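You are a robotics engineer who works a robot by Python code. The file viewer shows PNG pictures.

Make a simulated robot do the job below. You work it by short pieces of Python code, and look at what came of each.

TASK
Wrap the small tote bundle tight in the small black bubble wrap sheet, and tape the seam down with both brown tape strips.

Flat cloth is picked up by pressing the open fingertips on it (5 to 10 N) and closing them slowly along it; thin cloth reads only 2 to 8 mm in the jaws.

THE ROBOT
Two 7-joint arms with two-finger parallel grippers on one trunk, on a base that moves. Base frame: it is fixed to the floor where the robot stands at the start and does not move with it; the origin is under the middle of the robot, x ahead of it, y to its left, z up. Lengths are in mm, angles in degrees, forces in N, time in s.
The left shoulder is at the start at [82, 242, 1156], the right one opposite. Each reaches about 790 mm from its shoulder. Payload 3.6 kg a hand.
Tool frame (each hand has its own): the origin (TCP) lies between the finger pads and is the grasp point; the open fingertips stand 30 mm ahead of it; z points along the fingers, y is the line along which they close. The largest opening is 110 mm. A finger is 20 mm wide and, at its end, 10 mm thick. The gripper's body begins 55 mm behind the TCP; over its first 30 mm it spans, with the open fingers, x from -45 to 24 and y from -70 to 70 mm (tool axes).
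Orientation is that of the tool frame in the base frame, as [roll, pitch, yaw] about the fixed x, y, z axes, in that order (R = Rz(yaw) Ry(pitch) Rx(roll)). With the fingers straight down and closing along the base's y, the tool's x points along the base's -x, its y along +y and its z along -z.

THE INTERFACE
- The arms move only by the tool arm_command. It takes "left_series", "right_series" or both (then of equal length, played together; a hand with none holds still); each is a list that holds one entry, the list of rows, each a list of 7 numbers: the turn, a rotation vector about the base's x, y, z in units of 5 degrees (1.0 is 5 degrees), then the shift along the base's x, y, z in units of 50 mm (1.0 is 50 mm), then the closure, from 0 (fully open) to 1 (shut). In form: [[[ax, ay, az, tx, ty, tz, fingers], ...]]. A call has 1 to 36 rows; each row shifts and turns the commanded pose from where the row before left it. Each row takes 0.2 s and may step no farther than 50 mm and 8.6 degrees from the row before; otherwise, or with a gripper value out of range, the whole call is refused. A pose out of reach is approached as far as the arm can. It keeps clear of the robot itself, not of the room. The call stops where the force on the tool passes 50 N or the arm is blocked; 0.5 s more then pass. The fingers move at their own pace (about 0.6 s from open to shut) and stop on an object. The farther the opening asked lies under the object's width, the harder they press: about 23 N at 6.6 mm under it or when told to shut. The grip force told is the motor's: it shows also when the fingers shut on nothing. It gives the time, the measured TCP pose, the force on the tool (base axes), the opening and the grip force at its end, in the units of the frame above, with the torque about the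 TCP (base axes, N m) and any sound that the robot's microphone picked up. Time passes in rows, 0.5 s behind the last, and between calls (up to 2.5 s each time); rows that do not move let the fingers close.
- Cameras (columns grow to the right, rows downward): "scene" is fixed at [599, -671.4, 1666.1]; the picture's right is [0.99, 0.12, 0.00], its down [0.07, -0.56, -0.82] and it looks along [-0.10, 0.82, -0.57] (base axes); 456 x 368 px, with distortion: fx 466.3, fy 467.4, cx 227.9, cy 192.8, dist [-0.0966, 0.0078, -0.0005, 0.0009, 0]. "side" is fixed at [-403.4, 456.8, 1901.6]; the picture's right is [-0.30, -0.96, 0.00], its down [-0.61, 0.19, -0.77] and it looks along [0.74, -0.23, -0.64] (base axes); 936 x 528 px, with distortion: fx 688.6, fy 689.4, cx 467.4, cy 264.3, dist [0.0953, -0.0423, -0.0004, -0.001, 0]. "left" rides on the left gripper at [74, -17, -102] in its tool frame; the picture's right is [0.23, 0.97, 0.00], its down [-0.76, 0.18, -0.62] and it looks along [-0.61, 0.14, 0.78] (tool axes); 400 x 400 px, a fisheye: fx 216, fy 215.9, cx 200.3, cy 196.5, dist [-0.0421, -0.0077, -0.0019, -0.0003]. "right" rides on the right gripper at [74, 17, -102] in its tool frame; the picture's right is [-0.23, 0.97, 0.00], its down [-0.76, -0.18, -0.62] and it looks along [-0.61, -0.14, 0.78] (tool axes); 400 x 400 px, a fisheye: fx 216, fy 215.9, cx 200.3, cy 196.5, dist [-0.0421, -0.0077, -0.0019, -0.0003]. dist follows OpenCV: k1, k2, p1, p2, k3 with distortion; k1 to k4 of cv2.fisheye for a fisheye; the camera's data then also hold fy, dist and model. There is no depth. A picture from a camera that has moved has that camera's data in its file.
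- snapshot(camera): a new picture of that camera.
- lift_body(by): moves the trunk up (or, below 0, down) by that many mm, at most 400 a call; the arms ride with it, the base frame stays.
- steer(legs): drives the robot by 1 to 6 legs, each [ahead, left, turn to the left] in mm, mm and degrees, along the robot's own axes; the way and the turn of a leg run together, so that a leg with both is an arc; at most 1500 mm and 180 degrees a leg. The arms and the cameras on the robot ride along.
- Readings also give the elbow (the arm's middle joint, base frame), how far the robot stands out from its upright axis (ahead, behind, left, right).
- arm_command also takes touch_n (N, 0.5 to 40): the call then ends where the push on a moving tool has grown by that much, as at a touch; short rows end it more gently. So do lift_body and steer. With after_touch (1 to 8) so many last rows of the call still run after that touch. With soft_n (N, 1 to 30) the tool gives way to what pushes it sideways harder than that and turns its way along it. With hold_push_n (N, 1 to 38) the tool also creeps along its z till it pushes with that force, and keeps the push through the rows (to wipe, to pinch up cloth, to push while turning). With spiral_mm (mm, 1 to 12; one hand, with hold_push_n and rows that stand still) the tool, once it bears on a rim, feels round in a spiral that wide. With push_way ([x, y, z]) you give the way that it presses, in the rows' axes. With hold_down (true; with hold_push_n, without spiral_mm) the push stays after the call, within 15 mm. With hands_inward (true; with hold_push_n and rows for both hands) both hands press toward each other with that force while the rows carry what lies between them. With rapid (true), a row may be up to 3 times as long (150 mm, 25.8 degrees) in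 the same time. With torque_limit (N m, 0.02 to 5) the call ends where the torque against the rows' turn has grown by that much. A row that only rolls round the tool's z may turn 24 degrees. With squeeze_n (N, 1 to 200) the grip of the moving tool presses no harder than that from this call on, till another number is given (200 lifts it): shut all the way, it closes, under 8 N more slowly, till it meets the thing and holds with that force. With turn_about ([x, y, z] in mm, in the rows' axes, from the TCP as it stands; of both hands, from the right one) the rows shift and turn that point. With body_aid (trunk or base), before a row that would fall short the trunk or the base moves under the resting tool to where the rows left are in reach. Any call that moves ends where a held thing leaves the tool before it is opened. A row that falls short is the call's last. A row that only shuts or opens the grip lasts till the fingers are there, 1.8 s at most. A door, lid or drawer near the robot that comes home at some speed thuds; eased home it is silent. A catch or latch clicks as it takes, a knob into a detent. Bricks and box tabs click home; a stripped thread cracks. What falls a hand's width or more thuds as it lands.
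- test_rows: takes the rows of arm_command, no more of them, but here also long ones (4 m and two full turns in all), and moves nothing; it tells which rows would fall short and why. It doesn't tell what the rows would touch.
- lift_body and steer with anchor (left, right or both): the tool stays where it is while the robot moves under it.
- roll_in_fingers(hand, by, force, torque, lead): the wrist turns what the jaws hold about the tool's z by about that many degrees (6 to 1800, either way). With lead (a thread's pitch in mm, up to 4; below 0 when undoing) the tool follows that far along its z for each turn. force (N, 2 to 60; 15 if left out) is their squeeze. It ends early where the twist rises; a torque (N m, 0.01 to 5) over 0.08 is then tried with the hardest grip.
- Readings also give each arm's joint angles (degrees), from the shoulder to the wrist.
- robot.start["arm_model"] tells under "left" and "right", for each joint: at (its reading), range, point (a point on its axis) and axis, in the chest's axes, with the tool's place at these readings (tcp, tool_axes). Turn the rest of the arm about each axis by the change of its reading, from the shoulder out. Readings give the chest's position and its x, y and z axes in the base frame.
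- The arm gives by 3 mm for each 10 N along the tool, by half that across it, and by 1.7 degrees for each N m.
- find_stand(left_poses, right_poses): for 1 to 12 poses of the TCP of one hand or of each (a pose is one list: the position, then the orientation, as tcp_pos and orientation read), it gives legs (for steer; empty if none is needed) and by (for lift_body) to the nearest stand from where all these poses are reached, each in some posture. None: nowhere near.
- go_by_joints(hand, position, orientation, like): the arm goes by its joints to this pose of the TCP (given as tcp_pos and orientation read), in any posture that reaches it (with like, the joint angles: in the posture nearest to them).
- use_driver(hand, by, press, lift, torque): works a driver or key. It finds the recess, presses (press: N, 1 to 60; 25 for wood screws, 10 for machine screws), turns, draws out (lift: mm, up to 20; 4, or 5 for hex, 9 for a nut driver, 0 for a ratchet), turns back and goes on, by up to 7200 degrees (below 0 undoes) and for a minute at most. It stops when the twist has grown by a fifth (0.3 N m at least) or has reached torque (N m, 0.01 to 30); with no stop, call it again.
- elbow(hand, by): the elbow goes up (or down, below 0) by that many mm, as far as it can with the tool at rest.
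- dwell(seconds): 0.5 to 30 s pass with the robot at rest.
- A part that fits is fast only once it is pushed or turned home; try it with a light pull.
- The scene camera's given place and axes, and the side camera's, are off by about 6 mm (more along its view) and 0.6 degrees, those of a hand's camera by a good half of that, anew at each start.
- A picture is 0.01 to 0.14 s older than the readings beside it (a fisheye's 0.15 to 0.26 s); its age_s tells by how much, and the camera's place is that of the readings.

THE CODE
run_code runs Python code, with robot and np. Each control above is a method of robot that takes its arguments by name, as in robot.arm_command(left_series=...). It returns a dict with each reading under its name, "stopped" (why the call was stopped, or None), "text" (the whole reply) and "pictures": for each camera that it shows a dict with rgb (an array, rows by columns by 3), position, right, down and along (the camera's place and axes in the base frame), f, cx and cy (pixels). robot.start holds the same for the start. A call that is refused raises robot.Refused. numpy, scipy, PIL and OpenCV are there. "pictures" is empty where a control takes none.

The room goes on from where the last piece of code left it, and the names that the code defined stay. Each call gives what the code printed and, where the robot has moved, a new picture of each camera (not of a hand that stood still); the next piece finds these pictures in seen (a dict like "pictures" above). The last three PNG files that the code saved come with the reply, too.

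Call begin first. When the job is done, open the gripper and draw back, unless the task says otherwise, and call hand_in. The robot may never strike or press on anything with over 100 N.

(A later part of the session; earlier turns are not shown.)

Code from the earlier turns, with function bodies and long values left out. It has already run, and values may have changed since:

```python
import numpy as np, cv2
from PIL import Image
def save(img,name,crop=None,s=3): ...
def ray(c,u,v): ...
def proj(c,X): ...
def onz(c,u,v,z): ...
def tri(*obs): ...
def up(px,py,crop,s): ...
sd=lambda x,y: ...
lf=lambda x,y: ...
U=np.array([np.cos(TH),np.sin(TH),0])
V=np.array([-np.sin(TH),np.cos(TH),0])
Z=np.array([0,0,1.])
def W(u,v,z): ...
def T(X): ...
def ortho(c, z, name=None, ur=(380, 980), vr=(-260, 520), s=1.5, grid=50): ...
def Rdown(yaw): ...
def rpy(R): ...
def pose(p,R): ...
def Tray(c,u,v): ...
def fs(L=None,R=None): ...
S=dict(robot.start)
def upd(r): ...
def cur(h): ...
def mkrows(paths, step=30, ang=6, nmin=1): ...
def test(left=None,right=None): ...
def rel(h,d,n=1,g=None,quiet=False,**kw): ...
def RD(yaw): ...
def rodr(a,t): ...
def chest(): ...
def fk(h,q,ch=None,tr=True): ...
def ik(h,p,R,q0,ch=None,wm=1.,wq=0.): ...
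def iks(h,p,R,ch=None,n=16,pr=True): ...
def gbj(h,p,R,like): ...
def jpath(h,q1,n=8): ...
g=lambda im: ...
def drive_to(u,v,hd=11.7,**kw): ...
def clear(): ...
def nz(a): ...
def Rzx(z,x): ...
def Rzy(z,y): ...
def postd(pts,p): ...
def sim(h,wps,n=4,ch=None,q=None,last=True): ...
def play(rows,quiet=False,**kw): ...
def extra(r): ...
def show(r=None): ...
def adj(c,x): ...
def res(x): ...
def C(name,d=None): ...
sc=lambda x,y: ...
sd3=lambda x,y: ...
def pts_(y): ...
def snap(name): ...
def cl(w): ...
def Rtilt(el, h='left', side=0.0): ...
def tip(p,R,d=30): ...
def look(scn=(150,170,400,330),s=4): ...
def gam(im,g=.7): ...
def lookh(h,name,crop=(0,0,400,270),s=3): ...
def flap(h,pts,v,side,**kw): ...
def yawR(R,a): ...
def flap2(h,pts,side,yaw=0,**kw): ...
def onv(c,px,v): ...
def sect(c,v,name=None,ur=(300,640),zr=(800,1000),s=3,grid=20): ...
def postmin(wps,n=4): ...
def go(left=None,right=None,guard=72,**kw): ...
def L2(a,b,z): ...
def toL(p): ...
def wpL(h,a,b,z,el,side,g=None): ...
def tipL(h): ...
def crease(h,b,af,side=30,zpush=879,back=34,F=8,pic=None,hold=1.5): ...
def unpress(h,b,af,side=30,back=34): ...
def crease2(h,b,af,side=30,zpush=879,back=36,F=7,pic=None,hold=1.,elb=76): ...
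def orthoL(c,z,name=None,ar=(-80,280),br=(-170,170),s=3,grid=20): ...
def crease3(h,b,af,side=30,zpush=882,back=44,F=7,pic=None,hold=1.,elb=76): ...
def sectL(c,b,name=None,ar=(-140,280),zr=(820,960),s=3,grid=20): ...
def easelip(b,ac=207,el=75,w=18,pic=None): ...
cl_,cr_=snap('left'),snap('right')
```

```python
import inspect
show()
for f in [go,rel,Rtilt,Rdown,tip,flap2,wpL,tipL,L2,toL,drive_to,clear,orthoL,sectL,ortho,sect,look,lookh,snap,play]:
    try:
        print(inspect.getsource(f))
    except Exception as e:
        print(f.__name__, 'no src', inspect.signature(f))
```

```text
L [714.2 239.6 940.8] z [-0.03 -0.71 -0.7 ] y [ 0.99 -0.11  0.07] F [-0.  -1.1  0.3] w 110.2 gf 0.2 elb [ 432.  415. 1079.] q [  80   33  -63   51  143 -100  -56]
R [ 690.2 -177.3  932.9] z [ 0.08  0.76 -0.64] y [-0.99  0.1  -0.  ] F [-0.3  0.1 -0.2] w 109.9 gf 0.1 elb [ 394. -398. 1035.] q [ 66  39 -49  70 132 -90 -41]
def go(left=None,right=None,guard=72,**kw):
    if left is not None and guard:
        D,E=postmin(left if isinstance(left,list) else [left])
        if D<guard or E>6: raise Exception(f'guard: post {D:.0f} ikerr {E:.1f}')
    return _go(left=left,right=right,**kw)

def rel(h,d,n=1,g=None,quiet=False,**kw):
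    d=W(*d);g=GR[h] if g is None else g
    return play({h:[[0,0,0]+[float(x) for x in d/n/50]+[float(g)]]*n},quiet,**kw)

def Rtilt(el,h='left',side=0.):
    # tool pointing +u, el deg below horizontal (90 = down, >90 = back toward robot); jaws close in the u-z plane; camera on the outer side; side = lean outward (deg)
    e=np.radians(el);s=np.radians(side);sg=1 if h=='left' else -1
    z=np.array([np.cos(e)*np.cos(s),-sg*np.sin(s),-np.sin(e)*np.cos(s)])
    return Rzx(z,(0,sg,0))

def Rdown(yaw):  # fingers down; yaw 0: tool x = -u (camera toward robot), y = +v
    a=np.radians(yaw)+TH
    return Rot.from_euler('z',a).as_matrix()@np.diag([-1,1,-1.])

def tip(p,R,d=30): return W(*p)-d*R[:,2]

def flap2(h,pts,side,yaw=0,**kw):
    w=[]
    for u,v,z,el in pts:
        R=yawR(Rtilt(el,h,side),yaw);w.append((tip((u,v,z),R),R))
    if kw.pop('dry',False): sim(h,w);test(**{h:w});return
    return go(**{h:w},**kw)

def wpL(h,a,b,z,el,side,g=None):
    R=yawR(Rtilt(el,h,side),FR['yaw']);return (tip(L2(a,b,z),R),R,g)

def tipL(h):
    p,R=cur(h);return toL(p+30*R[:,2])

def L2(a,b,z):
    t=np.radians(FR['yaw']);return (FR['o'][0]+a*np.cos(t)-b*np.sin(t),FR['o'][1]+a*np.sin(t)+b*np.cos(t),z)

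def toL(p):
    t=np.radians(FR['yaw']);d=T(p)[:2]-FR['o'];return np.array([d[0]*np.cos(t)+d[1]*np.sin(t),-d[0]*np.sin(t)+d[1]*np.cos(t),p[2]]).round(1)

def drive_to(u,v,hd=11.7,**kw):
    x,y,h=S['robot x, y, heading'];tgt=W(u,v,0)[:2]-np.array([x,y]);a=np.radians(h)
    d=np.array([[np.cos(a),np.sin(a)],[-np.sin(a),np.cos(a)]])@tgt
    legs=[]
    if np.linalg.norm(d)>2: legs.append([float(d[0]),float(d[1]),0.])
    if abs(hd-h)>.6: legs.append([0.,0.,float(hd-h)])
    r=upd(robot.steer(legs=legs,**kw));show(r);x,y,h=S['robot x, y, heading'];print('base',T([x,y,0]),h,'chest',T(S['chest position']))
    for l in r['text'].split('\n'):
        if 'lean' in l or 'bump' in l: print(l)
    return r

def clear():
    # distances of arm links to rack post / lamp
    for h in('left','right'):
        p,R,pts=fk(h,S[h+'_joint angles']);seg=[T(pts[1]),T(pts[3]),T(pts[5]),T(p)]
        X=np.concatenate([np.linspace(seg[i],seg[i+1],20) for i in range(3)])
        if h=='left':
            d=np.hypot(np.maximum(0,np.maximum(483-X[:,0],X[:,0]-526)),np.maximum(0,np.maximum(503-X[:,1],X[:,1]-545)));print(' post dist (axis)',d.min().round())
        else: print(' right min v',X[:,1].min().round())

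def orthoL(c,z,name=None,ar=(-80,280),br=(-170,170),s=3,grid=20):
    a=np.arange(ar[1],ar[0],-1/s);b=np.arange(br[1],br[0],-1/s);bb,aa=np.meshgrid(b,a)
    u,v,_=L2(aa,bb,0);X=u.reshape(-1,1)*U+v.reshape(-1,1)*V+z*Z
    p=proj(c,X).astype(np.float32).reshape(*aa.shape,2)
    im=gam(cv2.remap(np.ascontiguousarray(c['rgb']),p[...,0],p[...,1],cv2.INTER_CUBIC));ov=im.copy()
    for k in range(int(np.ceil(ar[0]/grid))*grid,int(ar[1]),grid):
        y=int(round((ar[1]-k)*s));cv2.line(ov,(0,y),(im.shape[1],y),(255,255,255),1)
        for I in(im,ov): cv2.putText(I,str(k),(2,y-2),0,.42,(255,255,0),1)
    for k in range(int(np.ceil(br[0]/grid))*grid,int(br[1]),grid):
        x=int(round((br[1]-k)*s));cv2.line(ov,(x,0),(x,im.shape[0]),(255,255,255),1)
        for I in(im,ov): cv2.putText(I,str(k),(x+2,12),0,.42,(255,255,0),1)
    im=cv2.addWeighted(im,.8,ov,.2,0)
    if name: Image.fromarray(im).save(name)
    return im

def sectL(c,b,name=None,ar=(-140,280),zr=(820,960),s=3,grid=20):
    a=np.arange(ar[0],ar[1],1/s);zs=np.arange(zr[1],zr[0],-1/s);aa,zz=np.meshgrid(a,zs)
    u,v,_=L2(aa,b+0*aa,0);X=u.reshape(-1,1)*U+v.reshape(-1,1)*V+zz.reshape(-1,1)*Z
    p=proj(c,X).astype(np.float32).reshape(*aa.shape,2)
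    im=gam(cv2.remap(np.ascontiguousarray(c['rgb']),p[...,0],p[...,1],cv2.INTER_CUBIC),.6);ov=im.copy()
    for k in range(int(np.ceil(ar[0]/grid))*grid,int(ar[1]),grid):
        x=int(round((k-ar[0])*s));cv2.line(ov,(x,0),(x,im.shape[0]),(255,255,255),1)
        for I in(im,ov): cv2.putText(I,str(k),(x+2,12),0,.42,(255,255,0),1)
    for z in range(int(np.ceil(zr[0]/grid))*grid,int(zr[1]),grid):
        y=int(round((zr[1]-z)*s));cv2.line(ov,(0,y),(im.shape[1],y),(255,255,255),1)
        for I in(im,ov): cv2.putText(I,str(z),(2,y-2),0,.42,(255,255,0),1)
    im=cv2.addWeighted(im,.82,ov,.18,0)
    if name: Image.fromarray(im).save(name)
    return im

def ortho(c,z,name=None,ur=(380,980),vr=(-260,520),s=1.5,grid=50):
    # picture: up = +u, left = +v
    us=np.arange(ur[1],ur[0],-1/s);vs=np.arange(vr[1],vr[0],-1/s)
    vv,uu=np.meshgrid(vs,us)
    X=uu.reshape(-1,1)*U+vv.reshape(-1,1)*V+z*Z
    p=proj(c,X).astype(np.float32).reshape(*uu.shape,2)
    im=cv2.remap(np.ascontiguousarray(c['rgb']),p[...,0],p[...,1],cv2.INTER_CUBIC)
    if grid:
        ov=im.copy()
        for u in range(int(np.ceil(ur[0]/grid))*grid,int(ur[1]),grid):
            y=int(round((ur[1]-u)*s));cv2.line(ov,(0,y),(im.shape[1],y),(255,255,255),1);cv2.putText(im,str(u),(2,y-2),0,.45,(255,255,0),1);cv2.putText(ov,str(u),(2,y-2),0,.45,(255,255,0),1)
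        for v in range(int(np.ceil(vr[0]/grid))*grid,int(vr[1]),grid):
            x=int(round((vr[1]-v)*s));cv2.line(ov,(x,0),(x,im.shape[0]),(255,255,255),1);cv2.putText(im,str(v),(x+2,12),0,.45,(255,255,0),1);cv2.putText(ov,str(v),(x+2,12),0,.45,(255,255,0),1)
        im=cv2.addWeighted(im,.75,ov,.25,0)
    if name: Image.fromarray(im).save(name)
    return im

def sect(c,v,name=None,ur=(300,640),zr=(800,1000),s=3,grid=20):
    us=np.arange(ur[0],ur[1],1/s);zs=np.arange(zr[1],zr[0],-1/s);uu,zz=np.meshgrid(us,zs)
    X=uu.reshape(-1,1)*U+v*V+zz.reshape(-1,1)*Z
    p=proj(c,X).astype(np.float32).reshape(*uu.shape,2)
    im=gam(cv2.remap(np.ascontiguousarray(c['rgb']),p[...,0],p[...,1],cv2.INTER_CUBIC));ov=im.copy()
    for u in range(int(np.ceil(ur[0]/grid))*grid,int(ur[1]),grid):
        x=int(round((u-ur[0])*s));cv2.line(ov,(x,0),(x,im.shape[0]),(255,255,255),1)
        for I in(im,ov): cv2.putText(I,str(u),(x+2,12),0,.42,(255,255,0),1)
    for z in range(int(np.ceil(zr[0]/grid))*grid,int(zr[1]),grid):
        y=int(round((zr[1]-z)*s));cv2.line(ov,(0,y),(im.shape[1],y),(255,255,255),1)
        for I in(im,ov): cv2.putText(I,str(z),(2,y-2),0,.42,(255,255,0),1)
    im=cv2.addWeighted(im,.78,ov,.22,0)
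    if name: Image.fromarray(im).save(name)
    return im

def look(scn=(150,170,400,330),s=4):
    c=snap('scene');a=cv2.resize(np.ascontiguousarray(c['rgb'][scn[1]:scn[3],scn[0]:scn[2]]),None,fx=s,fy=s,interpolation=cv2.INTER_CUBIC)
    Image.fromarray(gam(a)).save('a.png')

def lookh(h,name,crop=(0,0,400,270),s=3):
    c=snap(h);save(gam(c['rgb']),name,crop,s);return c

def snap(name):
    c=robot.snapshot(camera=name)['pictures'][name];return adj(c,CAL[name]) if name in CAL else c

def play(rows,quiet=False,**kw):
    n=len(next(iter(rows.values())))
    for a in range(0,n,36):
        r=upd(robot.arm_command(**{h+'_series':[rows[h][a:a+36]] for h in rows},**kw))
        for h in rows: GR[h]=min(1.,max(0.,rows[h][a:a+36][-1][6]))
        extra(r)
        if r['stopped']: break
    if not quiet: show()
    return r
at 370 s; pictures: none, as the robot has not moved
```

```python
look()
c=snap('side');save(gam(c['rgb']),'b.png',(300,100,800,450),2)
cl_=snap('left');cr_=snap('right')
Image.fromarray(cv2.resize(np.hstack([gam(cl_['rgb']),gam(cr_['rgb'])]),None,fx=1.8,fy=1.8,interpolation=cv2.INTER_CUBIC)).save('c.png')
```

```text
at 370 s; pictures: a.png, b.png, c.png
```

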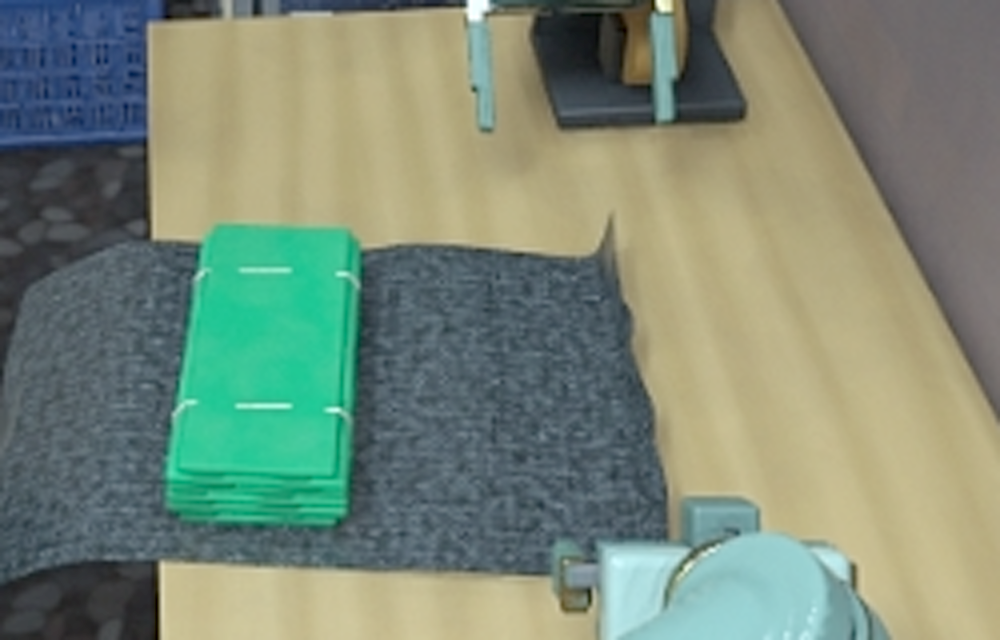

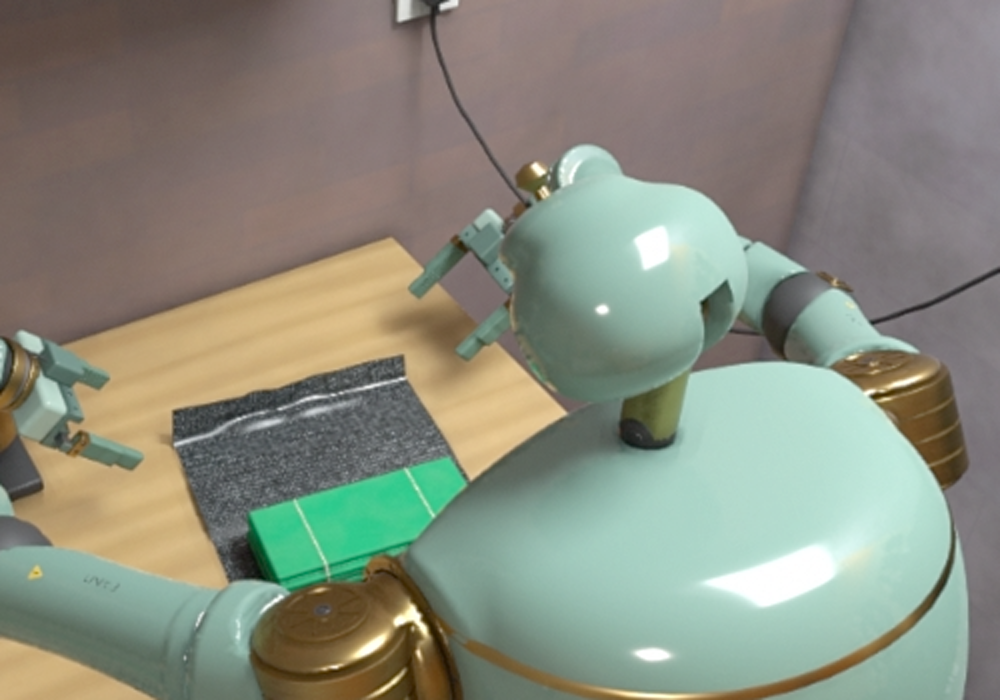

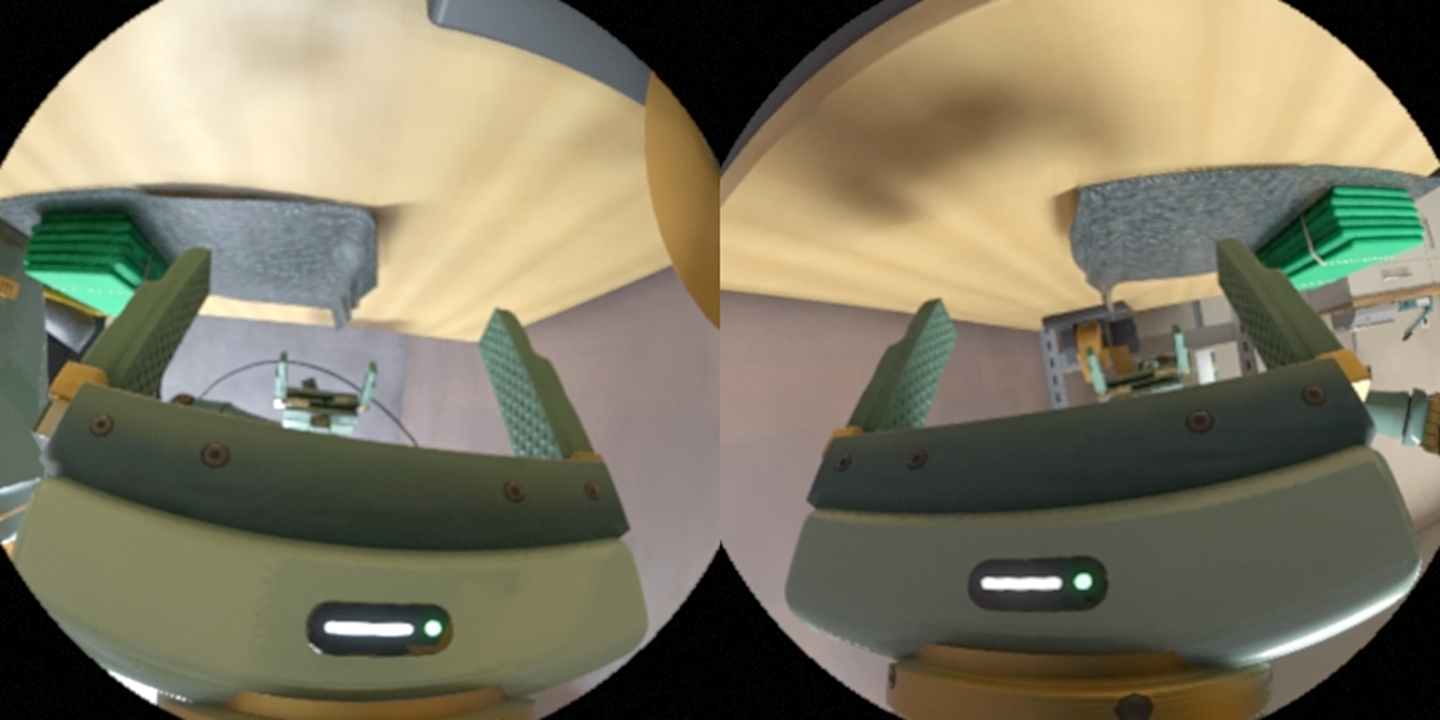

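```python
print([ (j['range']) for j in robot.start['arm_model']['left']['joints']] if 'joints' in robot.start['arm_model']['left'] else robot.start['arm_model']['left'].keys())
def Rv(el,h='left',side=0.,yaw=0.):
    # jaws along v, camera toward robot / underneath; el 90 = down; side = lean outward
    e=np.radians(el);s=np.radians(side);sg=1 if h=='left' else -1
    z=np.array([np.cos(e)*np.cos(s),-sg*np.sin(s),-np.sin(e)*np.cos(s)])
    return yawR(Rzx(z,(-np.sin(e),0,-np.cos(e))),yaw)
print(np.abs(Rv(90)-Rdown(0)).max())
R0=Rdown(-7.5)
w=[(tip((660,200,970),Rtilt(86,'left',30)),Rtilt(86,'left',30)),(tip((608.6,41.5,950),R0),R0),(tip((608.6,41.5,856),R0),R0),(tip((647,40,852),Rdown(0)),Rdown(0))]
q=sim('left',w)
print('right plough')
w=[(tip((680,-177,980),Rdown(60)),Rdown(60)),(tip((660,-100,960),Rv(90,'right')),Rv(90,'right')),(tip((650,40,900),Rv(90,'right')),Rv(90,'right')),(tip((570,40,900),Rv(100,'right')),Rv(100,'right')),(tip((500,40,905),Rv(108,'right')),Rv(108,'right')),(tip((435,40,905),Rv(110,'right')),Rv(110,'right'))]
q=sim('right',w)
```

```text
dict_keys(['at', 'range', 'point', 'axis', 'slides', 'tcp', 'tool_axes'])
1.1102230246251565e-16
l [658. 215. 996.] err 0.0 margin 30 post 81 elb [ 408.  454. 1084.] wrist [ 647.  310. 1160.] [  78   41  -56   86  126 -103  -20]
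l [609.  42. 980.] err 0.0 margin 35 post 87 elb [ 481.  301. 1171.] wrist [ 609.   42. 1170.] [ 102   12  -91   82  127 -109   97]
l [609.  42. 886.] err 0.0 margin 34 post 202 elb [ 475.  297. 1096.] wrist [ 609.   42. 1076.] [  88   11  -88   79  112 -105   94]
l [647.  40. 882.] err 0.0 margin 29 post 211 elb [ 475.  272. 1088.] wrist [ 647.   40. 1072.] [  86    6  -84   66  110 -107   93]
right plough
r [ 680. -177. 1010.] err 0.0 margin 35 post 697 elb [ 454. -354. 1166.] wrist [ 680. -177. 1200.] [ 100   31  -83   75  129 -120   25]
r [ 660. -100.  990.] err 0.0 margin 35 post 618 elb [ 469. -317. 1171.] wrist [ 660. -100. 1180.] [ 102   24  -90   78  128 -112   91]
r [650.  40. 930.] err 0.0 margin 24 post 479 elb [ 482. -195. 1122.] wrist [ 650.   40. 1120.] [  92    1  -85   62  117 -110   96]
r [575.  40. 930.] err 0.0 margin 26 post 466 elb [ 483. -221. 1127.] wrist [ 608.   40. 1117.] [  93    6  -89   76  130 -112  107]
r [509.  40. 934.] err 0.0 margin 25 post 463 elb [ 483. -236. 1135.] wrist [ 568.   40. 1114.] [  95    9  -93   87  139 -109  113]
r [445.  40. 933.] err 0.0 margin 25 post 463 elb [ 483. -246. 1143.] wrist [ 510.   40. 1112.] [  97   11  -96  101  138 -102  120]
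at 370 s; pictures: none, as the robot has not moved
```

```python
print(robot.start['arm_model']['left']['range'])
R0=Rdown(-7.5)
Ra=Rtilt(86,'left',35)
w=[(tip((660,130,935),Ra),Ra),(tip((615,41.5,925),R0),R0),(tip((608.6,41.5,880),R0),R0)]
sim('left',w)
go(left=w,step=25,ang=6);clear()
look();lookh('left','b.png',(0,0,400,400),2)
```

```text
[[-66.0, 170.0], [-23.0, 147.0], [-147.0, 147.0], [2.0, 144.0], [-164.0, 164.0], [-164.0, 164.0], [-172.0, 172.0]]
l [658. 147. 960.] err 0.0 margin 32 post 96 elb [ 418.  419. 1046.] wrist [ 647.  256. 1115.] [ 71  34 -54  86 117 -96 -20]
l [615.  42. 955.] err 0.0 margin 34 post 106 elb [ 481.  298. 1148.] wrist [ 615.   42. 1145.] [  97   11  -90   80  123 -109   96]
l [609.  42. 910.] err 0.0 margin 34 post 204 elb [ 478.  299. 1113.] wrist [ 609.   42. 1100.] [  91   11  -89   80  116 -107   95]
L [608.6  42.  912.5] z [-0.  0. -1.] y [0.13 0.99 0.  ] F [ 0.   0.2 -0.3] w 110.2 gf 0.0 elb [ 482.  293. 1171.] q [ 102   10 -106   80  122  -90   88]
R [ 690.1 -177.3  932.9] z [ 0.08  0.76 -0.64] y [-0.99  0.1  -0.  ] F [ 0.6  0.5 -1. ] w 109.9 gf 0.0 elb [ 396. -394. 1039.] q [ 66  39 -49  70 132 -90 -41]
 post dist (axis) 210.0
 right min v -396.0
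at 375 s; pictures: scene, left, side, a.png, b.png
```

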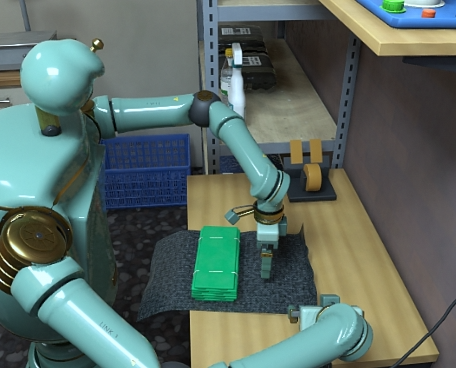

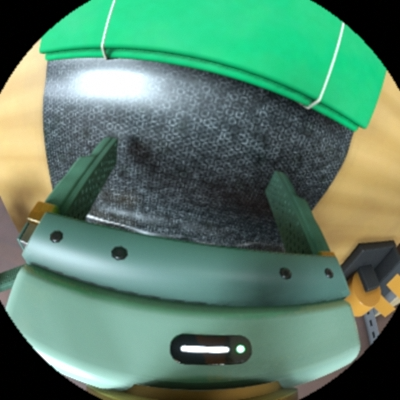

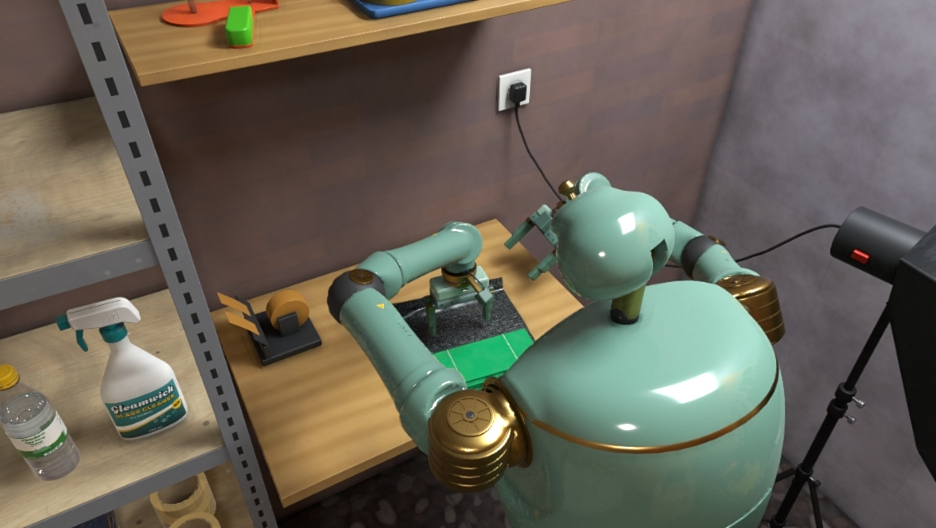

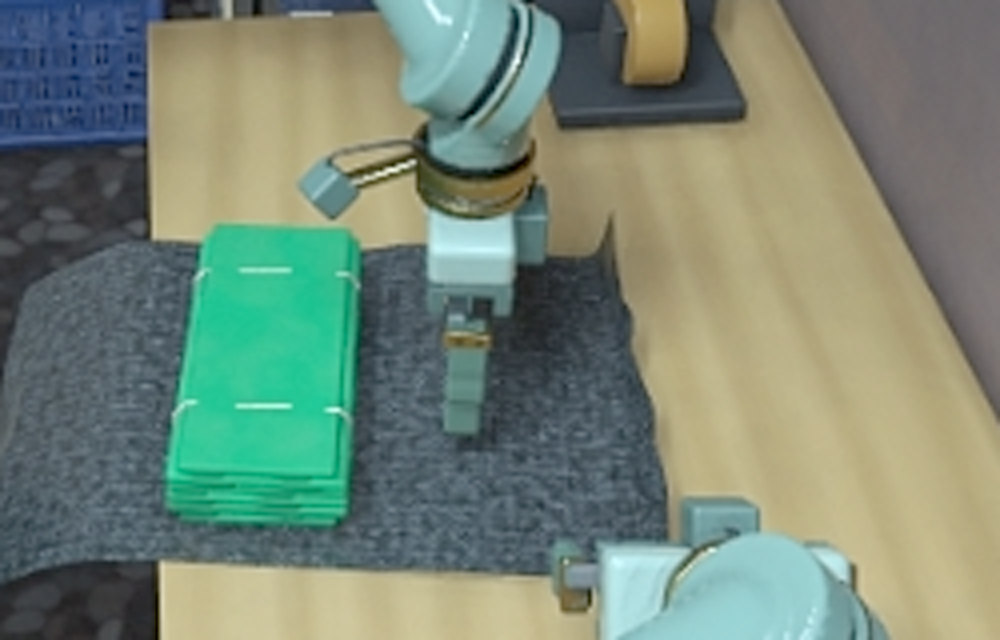

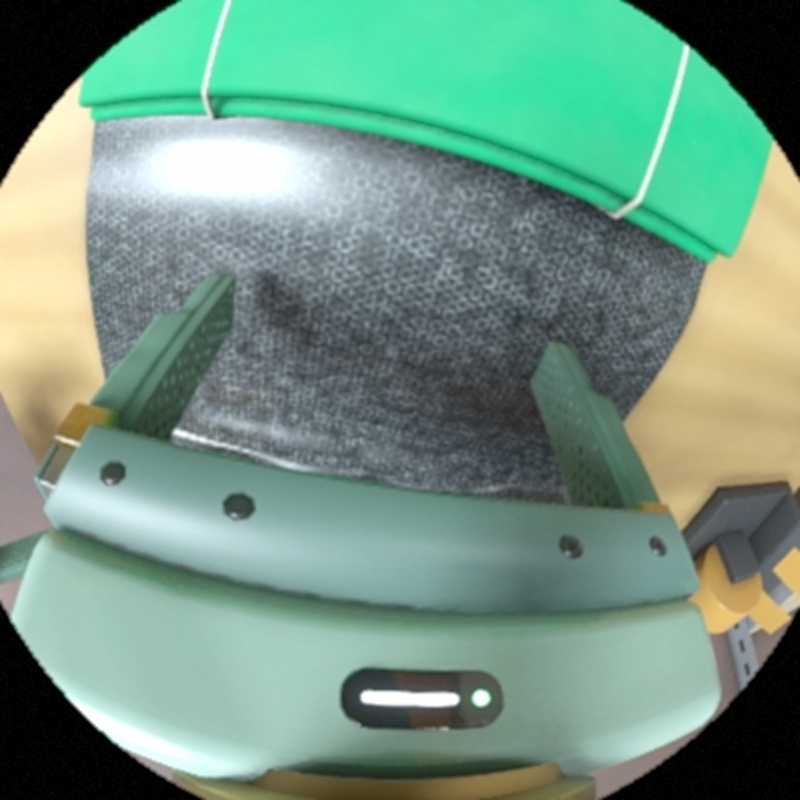

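```python
rel('left',(0,0,-20),2,quiet=True)
rel('left',(0,0,-16),8,touch_n=3)
p,R=cur('left');z=p[2]
go(left=(W(647,40,z),Rdown(0)),step=6,ang=1.2,hold_push_n=4)
rel('left',(0,0,60),3)
c=snap('scene');ortho(c,852,'a.png',ur=(330,800),vr=(-160,240),s=2.2,grid=20)
```

```text
>> stopped in row 6 (left hand): the force on the tool changed by as much as was asked; the commanded pose now lies on the row's line, as far along as the tool got
L [607.9  43.3 883.3] z [-0.01  0.   -1.  ] y [ 0.13  0.99 -0.  ] F [ 0.2 -0.5  0.3] w 110.2 gf 0.1 elb [ 482.  289. 1153.] q [  99    9 -106   79  119  -88   87]
R [ 690.  -177.3  933. ] z [ 0.08  0.76 -0.64] y [-0.99  0.1  -0.  ] F [-0.2 -0.4 -0.3] w 109.9 gf 0.1 elb [ 396. -394. 1039.] q [ 66  39 -49  70 132 -90 -41]
L [646.9  38.5 880.9] z [ 0.  0. -1.] y [-0.  1.  0.] F [-0.9  0.8  2.8] w 110.2 gf 0.1 elb [ 484.  264. 1145.] q [  98    5 -105   66  121  -89   86]
R [ 689.8 -177.3  933.2] z [ 0.08  0.76 -0.64] y [-0.99  0.1  -0.  ] F [-0.2  0.   0. ] w 109.9 gf 0.0 elb [ 396. -394. 1039.] q [ 66  39 -49  70 132 -90 -41]
L [645.7  37.3 940.6] z [ 0.  0. -1.] y [-0.01  1.   -0.  ] F [ 0.2 -0.   0.8] w 110.2 gf 0.1 elb [ 481.  272. 1180.] q [ 104    6 -103   68  127  -95   90]
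R [ 689.9 -177.6  933.1] z [ 0.08  0.76 -0.64] y [-0.99  0.1  -0.  ] F [-0.8  0.5 -0.4] w 109.9 gf 0.1 elb [ 397. -396. 1038.] q [ 66  39 -49  70 132 -90 -41]
at 381 s; pictures: scene, left, side, a.png
```

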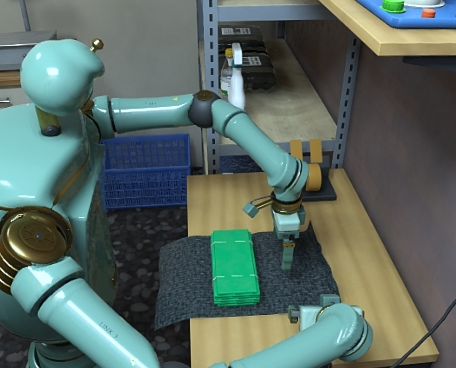

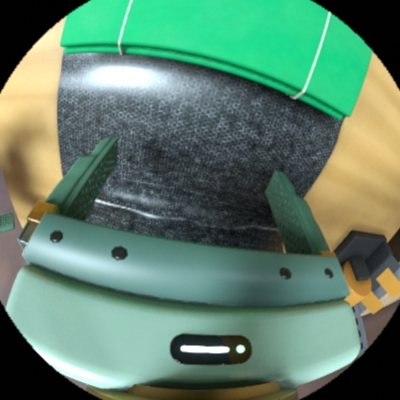

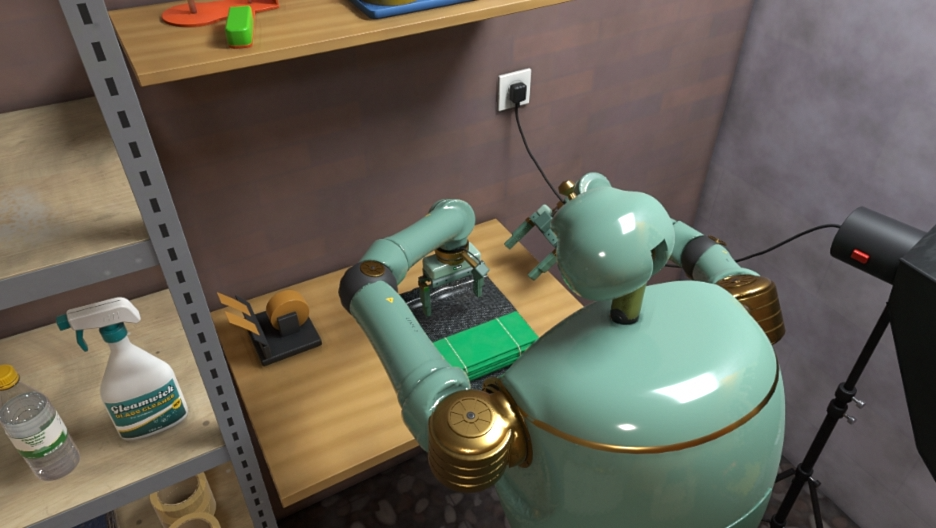

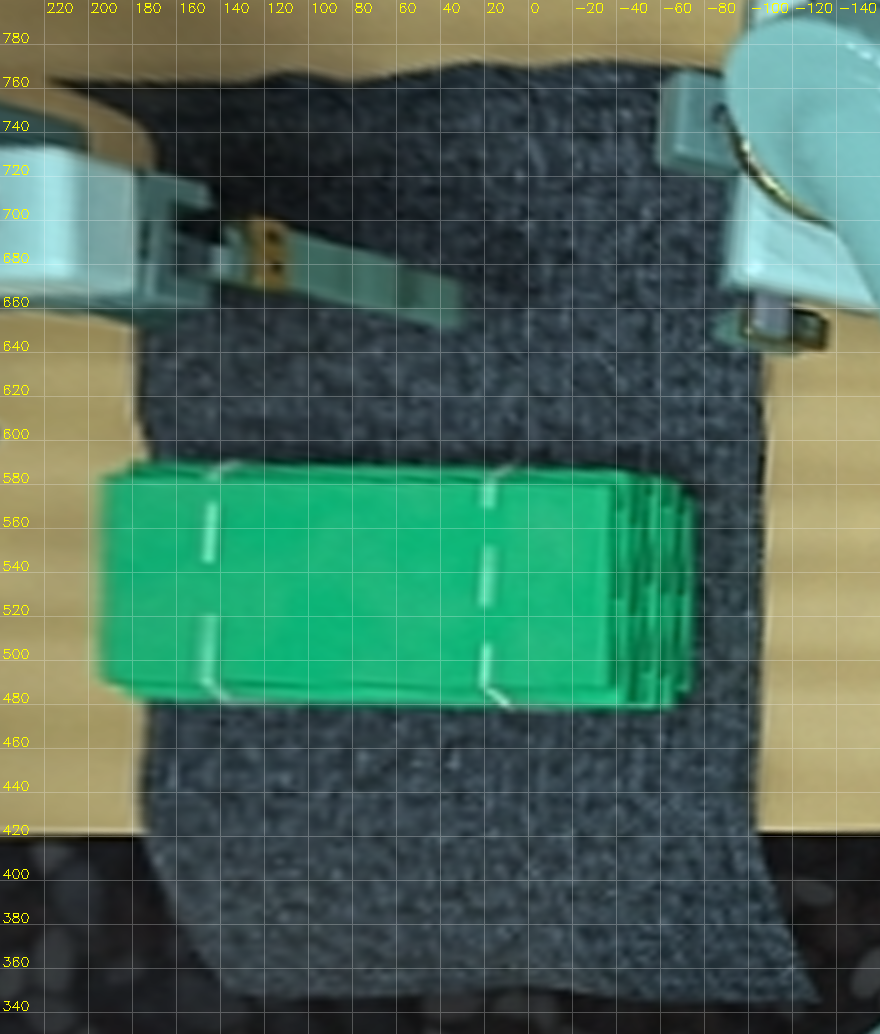

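```python
c=snap('left');ortho(c,852,'c.png',ur=(560,800),vr=(-140,220),s=2.4,grid=20)
go(left=[(tip((703,103,900),Rdown(0)),Rdown(0)),(tip((703,103,862),Rdown(0)),Rdown(0))],step=20,quiet=True)
rel('left',(0,0,-14),7,touch_n=3)
Rr=Rdown(90)
w=[(tip((600,-140,960),Rtilt(90,'right',25)),Rtilt(90,'right',25)),(W(531,35,975),Rr)]
sim('right',w);test(right=w)
go(right=w,step=25)
c=snap('scene');ortho(c,901,'a.png',ur=(430,640),vr=(-140,220),s=2.6,grid=20)
c=snap('right');ortho(c,901,'b.png',ur=(430,640),vr=(-140,220),s=2.6,grid=20)
```

```text
>> stopped in row 7 (left hand): the force on the tool changed by as much as was asked; the commanded pose now lies on the row's line, as far along as the tool got
L [705.4 103.8 883.9] z [-0. -0. -1.] y [ 0.  1. -0.] F [-0.1 -0.1 -0.4] w 110.2 gf 0.0 elb [ 482.  279. 1131.] q [  95    7 -101   51  122  -93   71]
R [ 690.  -177.3  933. ] z [ 0.08  0.76 -0.64] y [-0.99  0.1  -0.  ] F [-0.8  0.2 -0.8] w 109.9 gf 0.1 elb [ 391. -395. 1036.] q [ 66  39 -49  70 132 -90 -41]
r [ 600. -153.  987.] err 0.0 margin 37 post 660 elb [ 394. -426. 1093.] wrist [ 600. -233. 1159.] [  79   47  -62  100  126 -103   -7]
r [531.  35. 975.] err 0.0 margin 34 post 468 elb [ 482. -250. 1170.] wrist [ 531.   35. 1165.] [ 101   11  -91   97  126 -108   30]
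every row is in reach
L [705.9 103.8 883.6] z [-0.  0. -1.] y [ 0.  1. -0.] F [-0.7  0.1  1.7] w 110.2 gf 0.0 elb [ 481.  277. 1132.] q [  95    7 -101   51  122  -93   71]
R [532.1  34.6 973.8] z [-0. -0. -1.] y [-1. -0.  0.] F [0.1 0.7 0.5] w 109.9 gf 0.1 elb [ 484. -250. 1151.] q [  98   11  -88   97  126 -113   33]
at 388 s; pictures: scene, right, left, side, c.png, a.png, b.png
```

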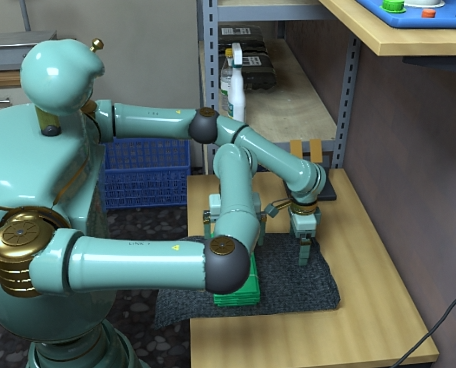

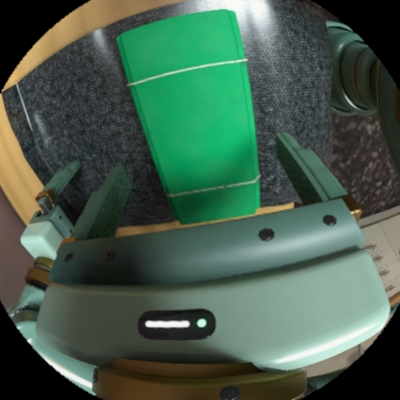

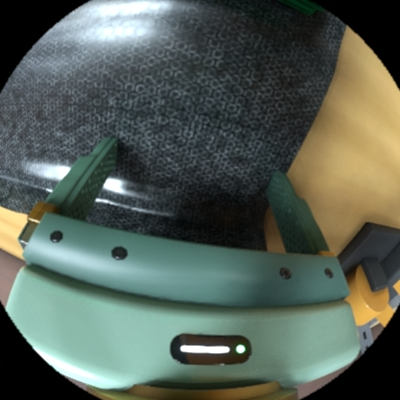

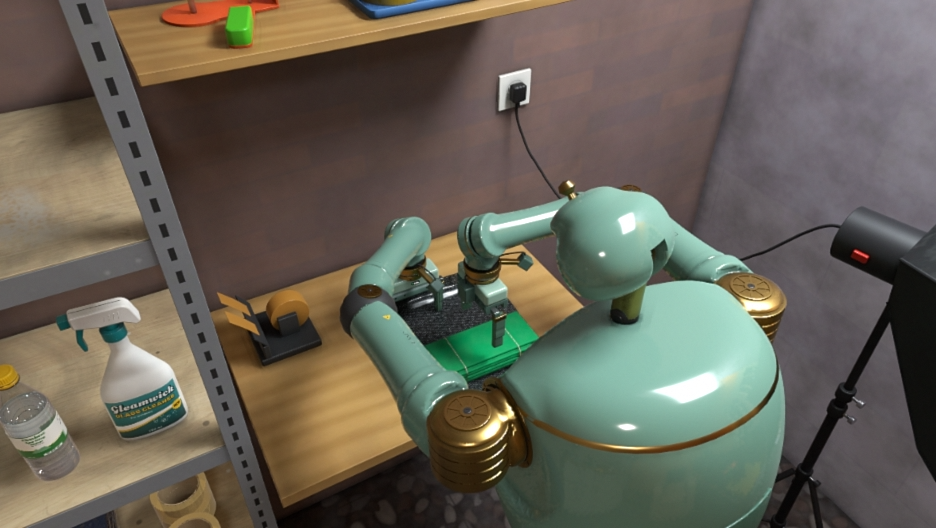

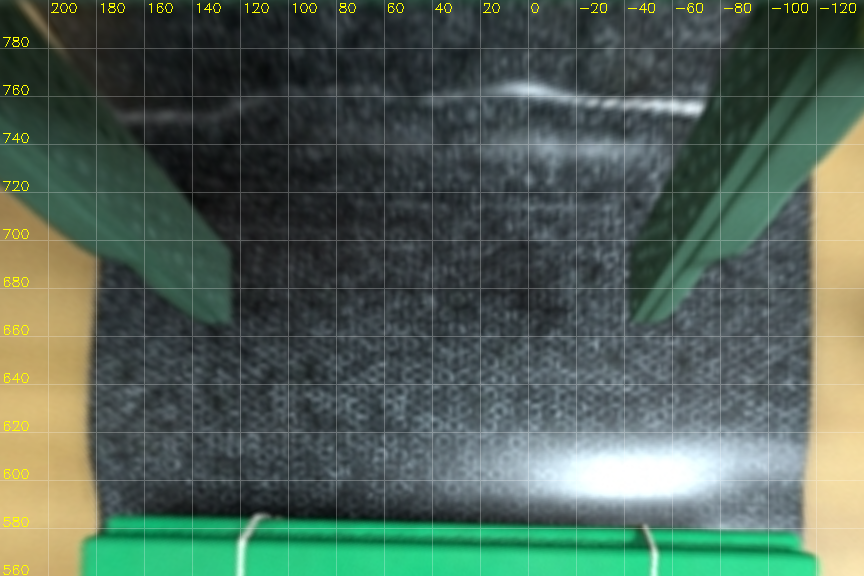

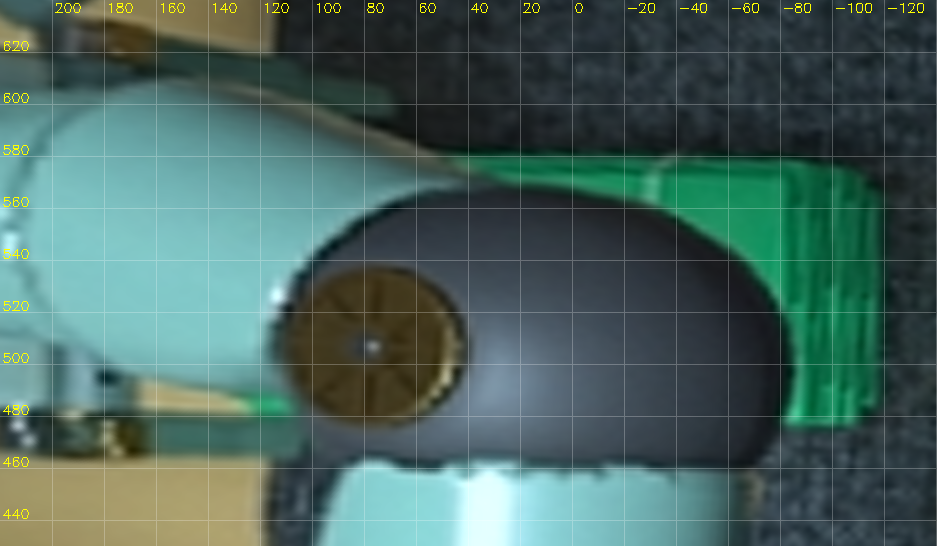

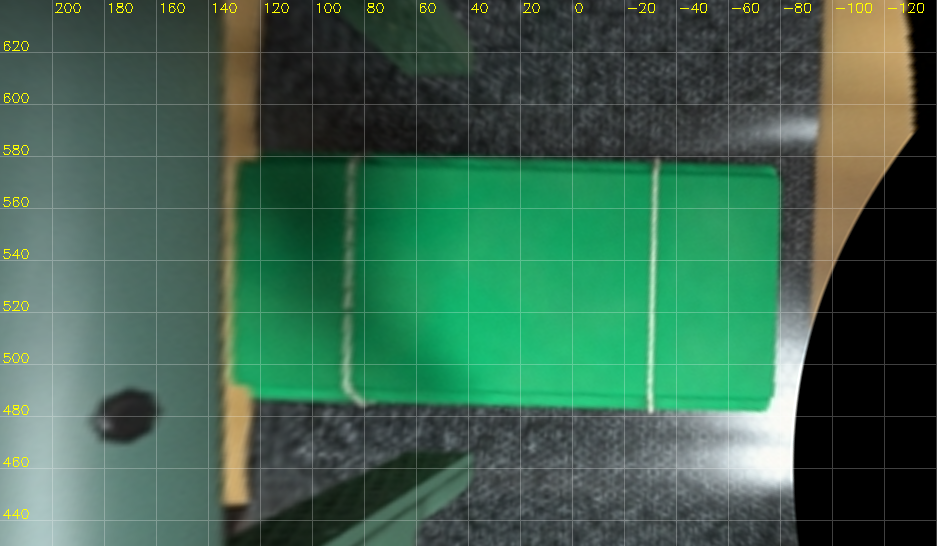

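```python
rel('left',(0,0,-1),2,quiet=True)
Rr=Rdown(90-1.3)
go(right=(W(531.5,29,940),Rr),step=15,quiet=True)
r=go(right=(W(531.5,29,889),Rr),step=6,touch_n=5)
if not r['stopped']:
    rel('right',(0,0,0),3,g=cl(75))
    go(right=(W(531.5,29,899),Rr),step=4)
    look()
```

```text
L [705.6 103.9 883.5] z [-0.  0. -1.] y [ 0.  1. -0.] F [ 0.5 -0.   2.6] w 110.2 gf 0.1 elb [ 479.  277. 1130.] q [  95    7 -101   51  122  -93   71]
R [532.1  30.  889.3] z [-0. -0. -1.] y [-1.    0.02 -0.  ] F [ 0.3 -0.3  0.8] w 109.9 gf 0.0 elb [ 475. -252. 1091.] q [  86   12  -90   96  111 -108   30]
L [705.6 103.9 883.5] z [-0.  0. -1.] y [ 0.  1. -0.] F [1.2 0.2 3.2] w 110.2 gf 0.0 elb [ 479.  277. 1130.] q [  95    7 -101   51  122  -93   71]
R [532.3  29.7 887. ] z [-0. -0. -1.] y [-1.    0.03 -0.  ] F [ 0.2  0.5 -0.5] w 78.8 gf 9.3 elb [ 472. -254. 1091.] q [  86   12  -90   96  111 -108   30]
L [705.6 103.9 883.5] z [-0.  0. -1.] y [ 0.  1. -0.] F [-0.5 -0.3  3.4] w 110.2 gf 0.0 elb [ 479.  277. 1130.] q [  95    7 -101   51  122  -93   71]
R [532.1  29.3 901.4] z [-0.  0. -1.] y [-1.    0.02  0.  ] F [-0.1  0.4 -2.5] w 77.2 gf 7.9 elb [ 476. -253. 1100.] q [  88   12  -90   97  114 -109   31]
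at 394 s; pictures: scene, right, side, a.png
```

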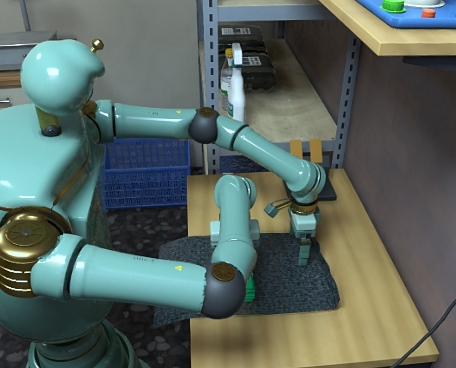

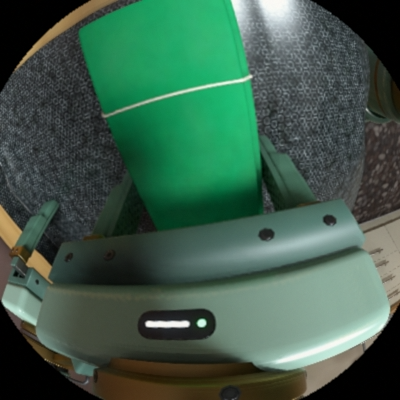

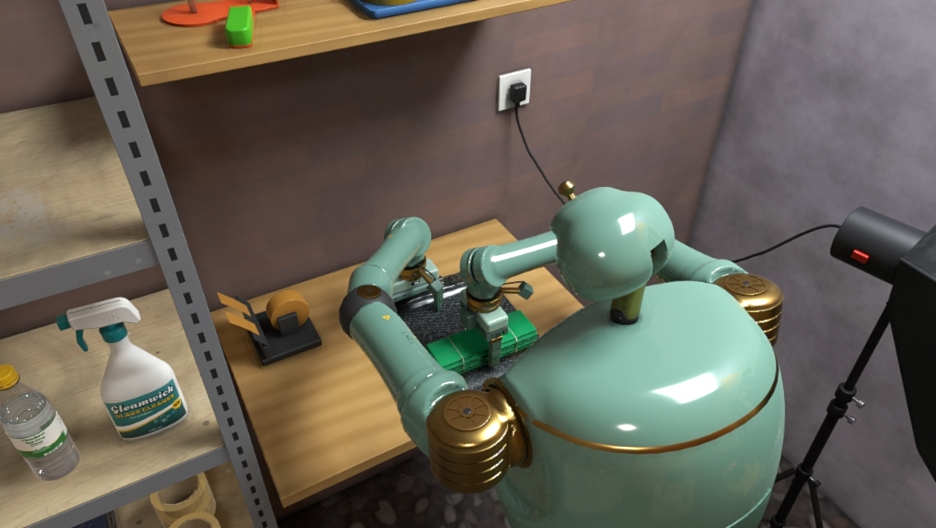

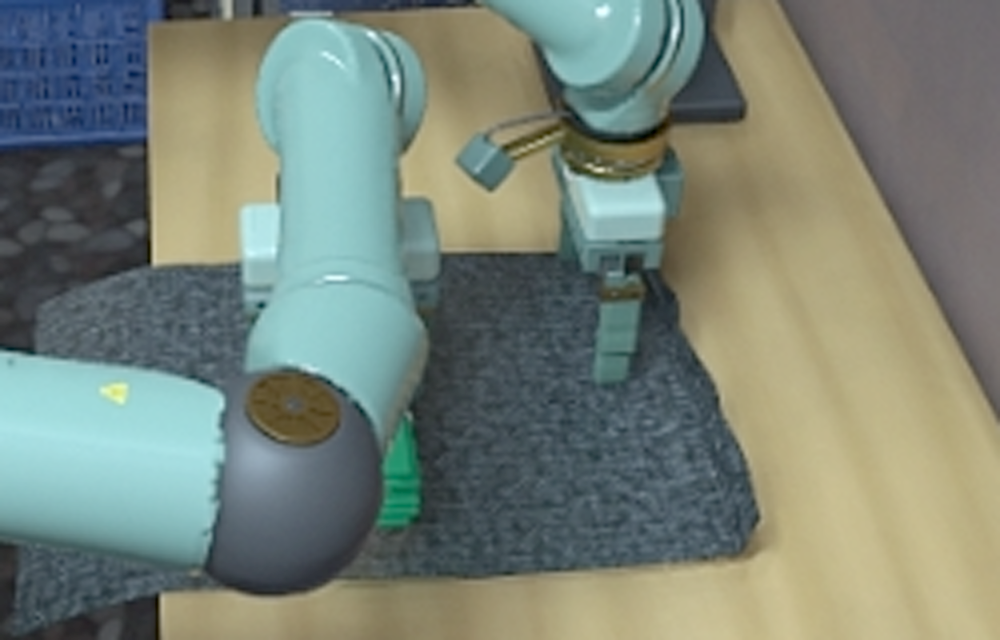

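```python
Rr=Rdown(90-0.6)
go(right=(W(497.5,33,900),Rr),step=6,quiet=True)
go(right=(W(497.5,33,887.5),Rr),step=3)
rel('right',(0,0,0),2,g=cl(92),quiet=True)
rel('right',(0,0,0),3,g=0,quiet=True)
go(right=(W(497.5,33,985),Rr),step=12,quiet=True)
c=snap('right');ortho(c,901,'b.png',ur=(400,620),vr=(-140,220),s=2.6,grid=20)
rel('left',(0,0,60),3)
c=snap('left');ortho(c,852,'c.png',ur=(560,800),vr=(-140,220),s=2.4,grid=20)
```

```text
L [705.6 103.9 883.5] z [-0.  0. -1.] y [ 0.  1. -0.] F [ 1.1 -0.   3.9] w 110.2 gf 0.1 elb [ 476.  277. 1130.] q [  95    7 -101   51  122  -93   71]
R [497.3  32.6 888.1] z [ 0.  0. -1.] y [-1.    0.01  0.  ] F [-0.1  1.   0.4] w 77.2 gf 8.4 elb [ 470. -256. 1092.] q [  86   12  -91  103  111 -108   36]
L [704.3 102.5 940.9] z [-0. -0. -1.] y [ 0.  1. -0.] F [ 0.1 -0.  -0.1] w 110.2 gf 0.2 elb [ 480.  284. 1163.] q [ 100    9  -99   54  127 -100   75]
R [498.6  35.  983.7] z [-0.  0. -1.] y [-1.    0.01  0.  ] F [ 0.3 -0.4 -0.3] w 109.6 gf 0.1 elb [ 483. -257. 1167.] q [ 100   12  -88  105  127 -112   40]
at 403 s; pictures: scene, right, left, side, b.png, c.png
```

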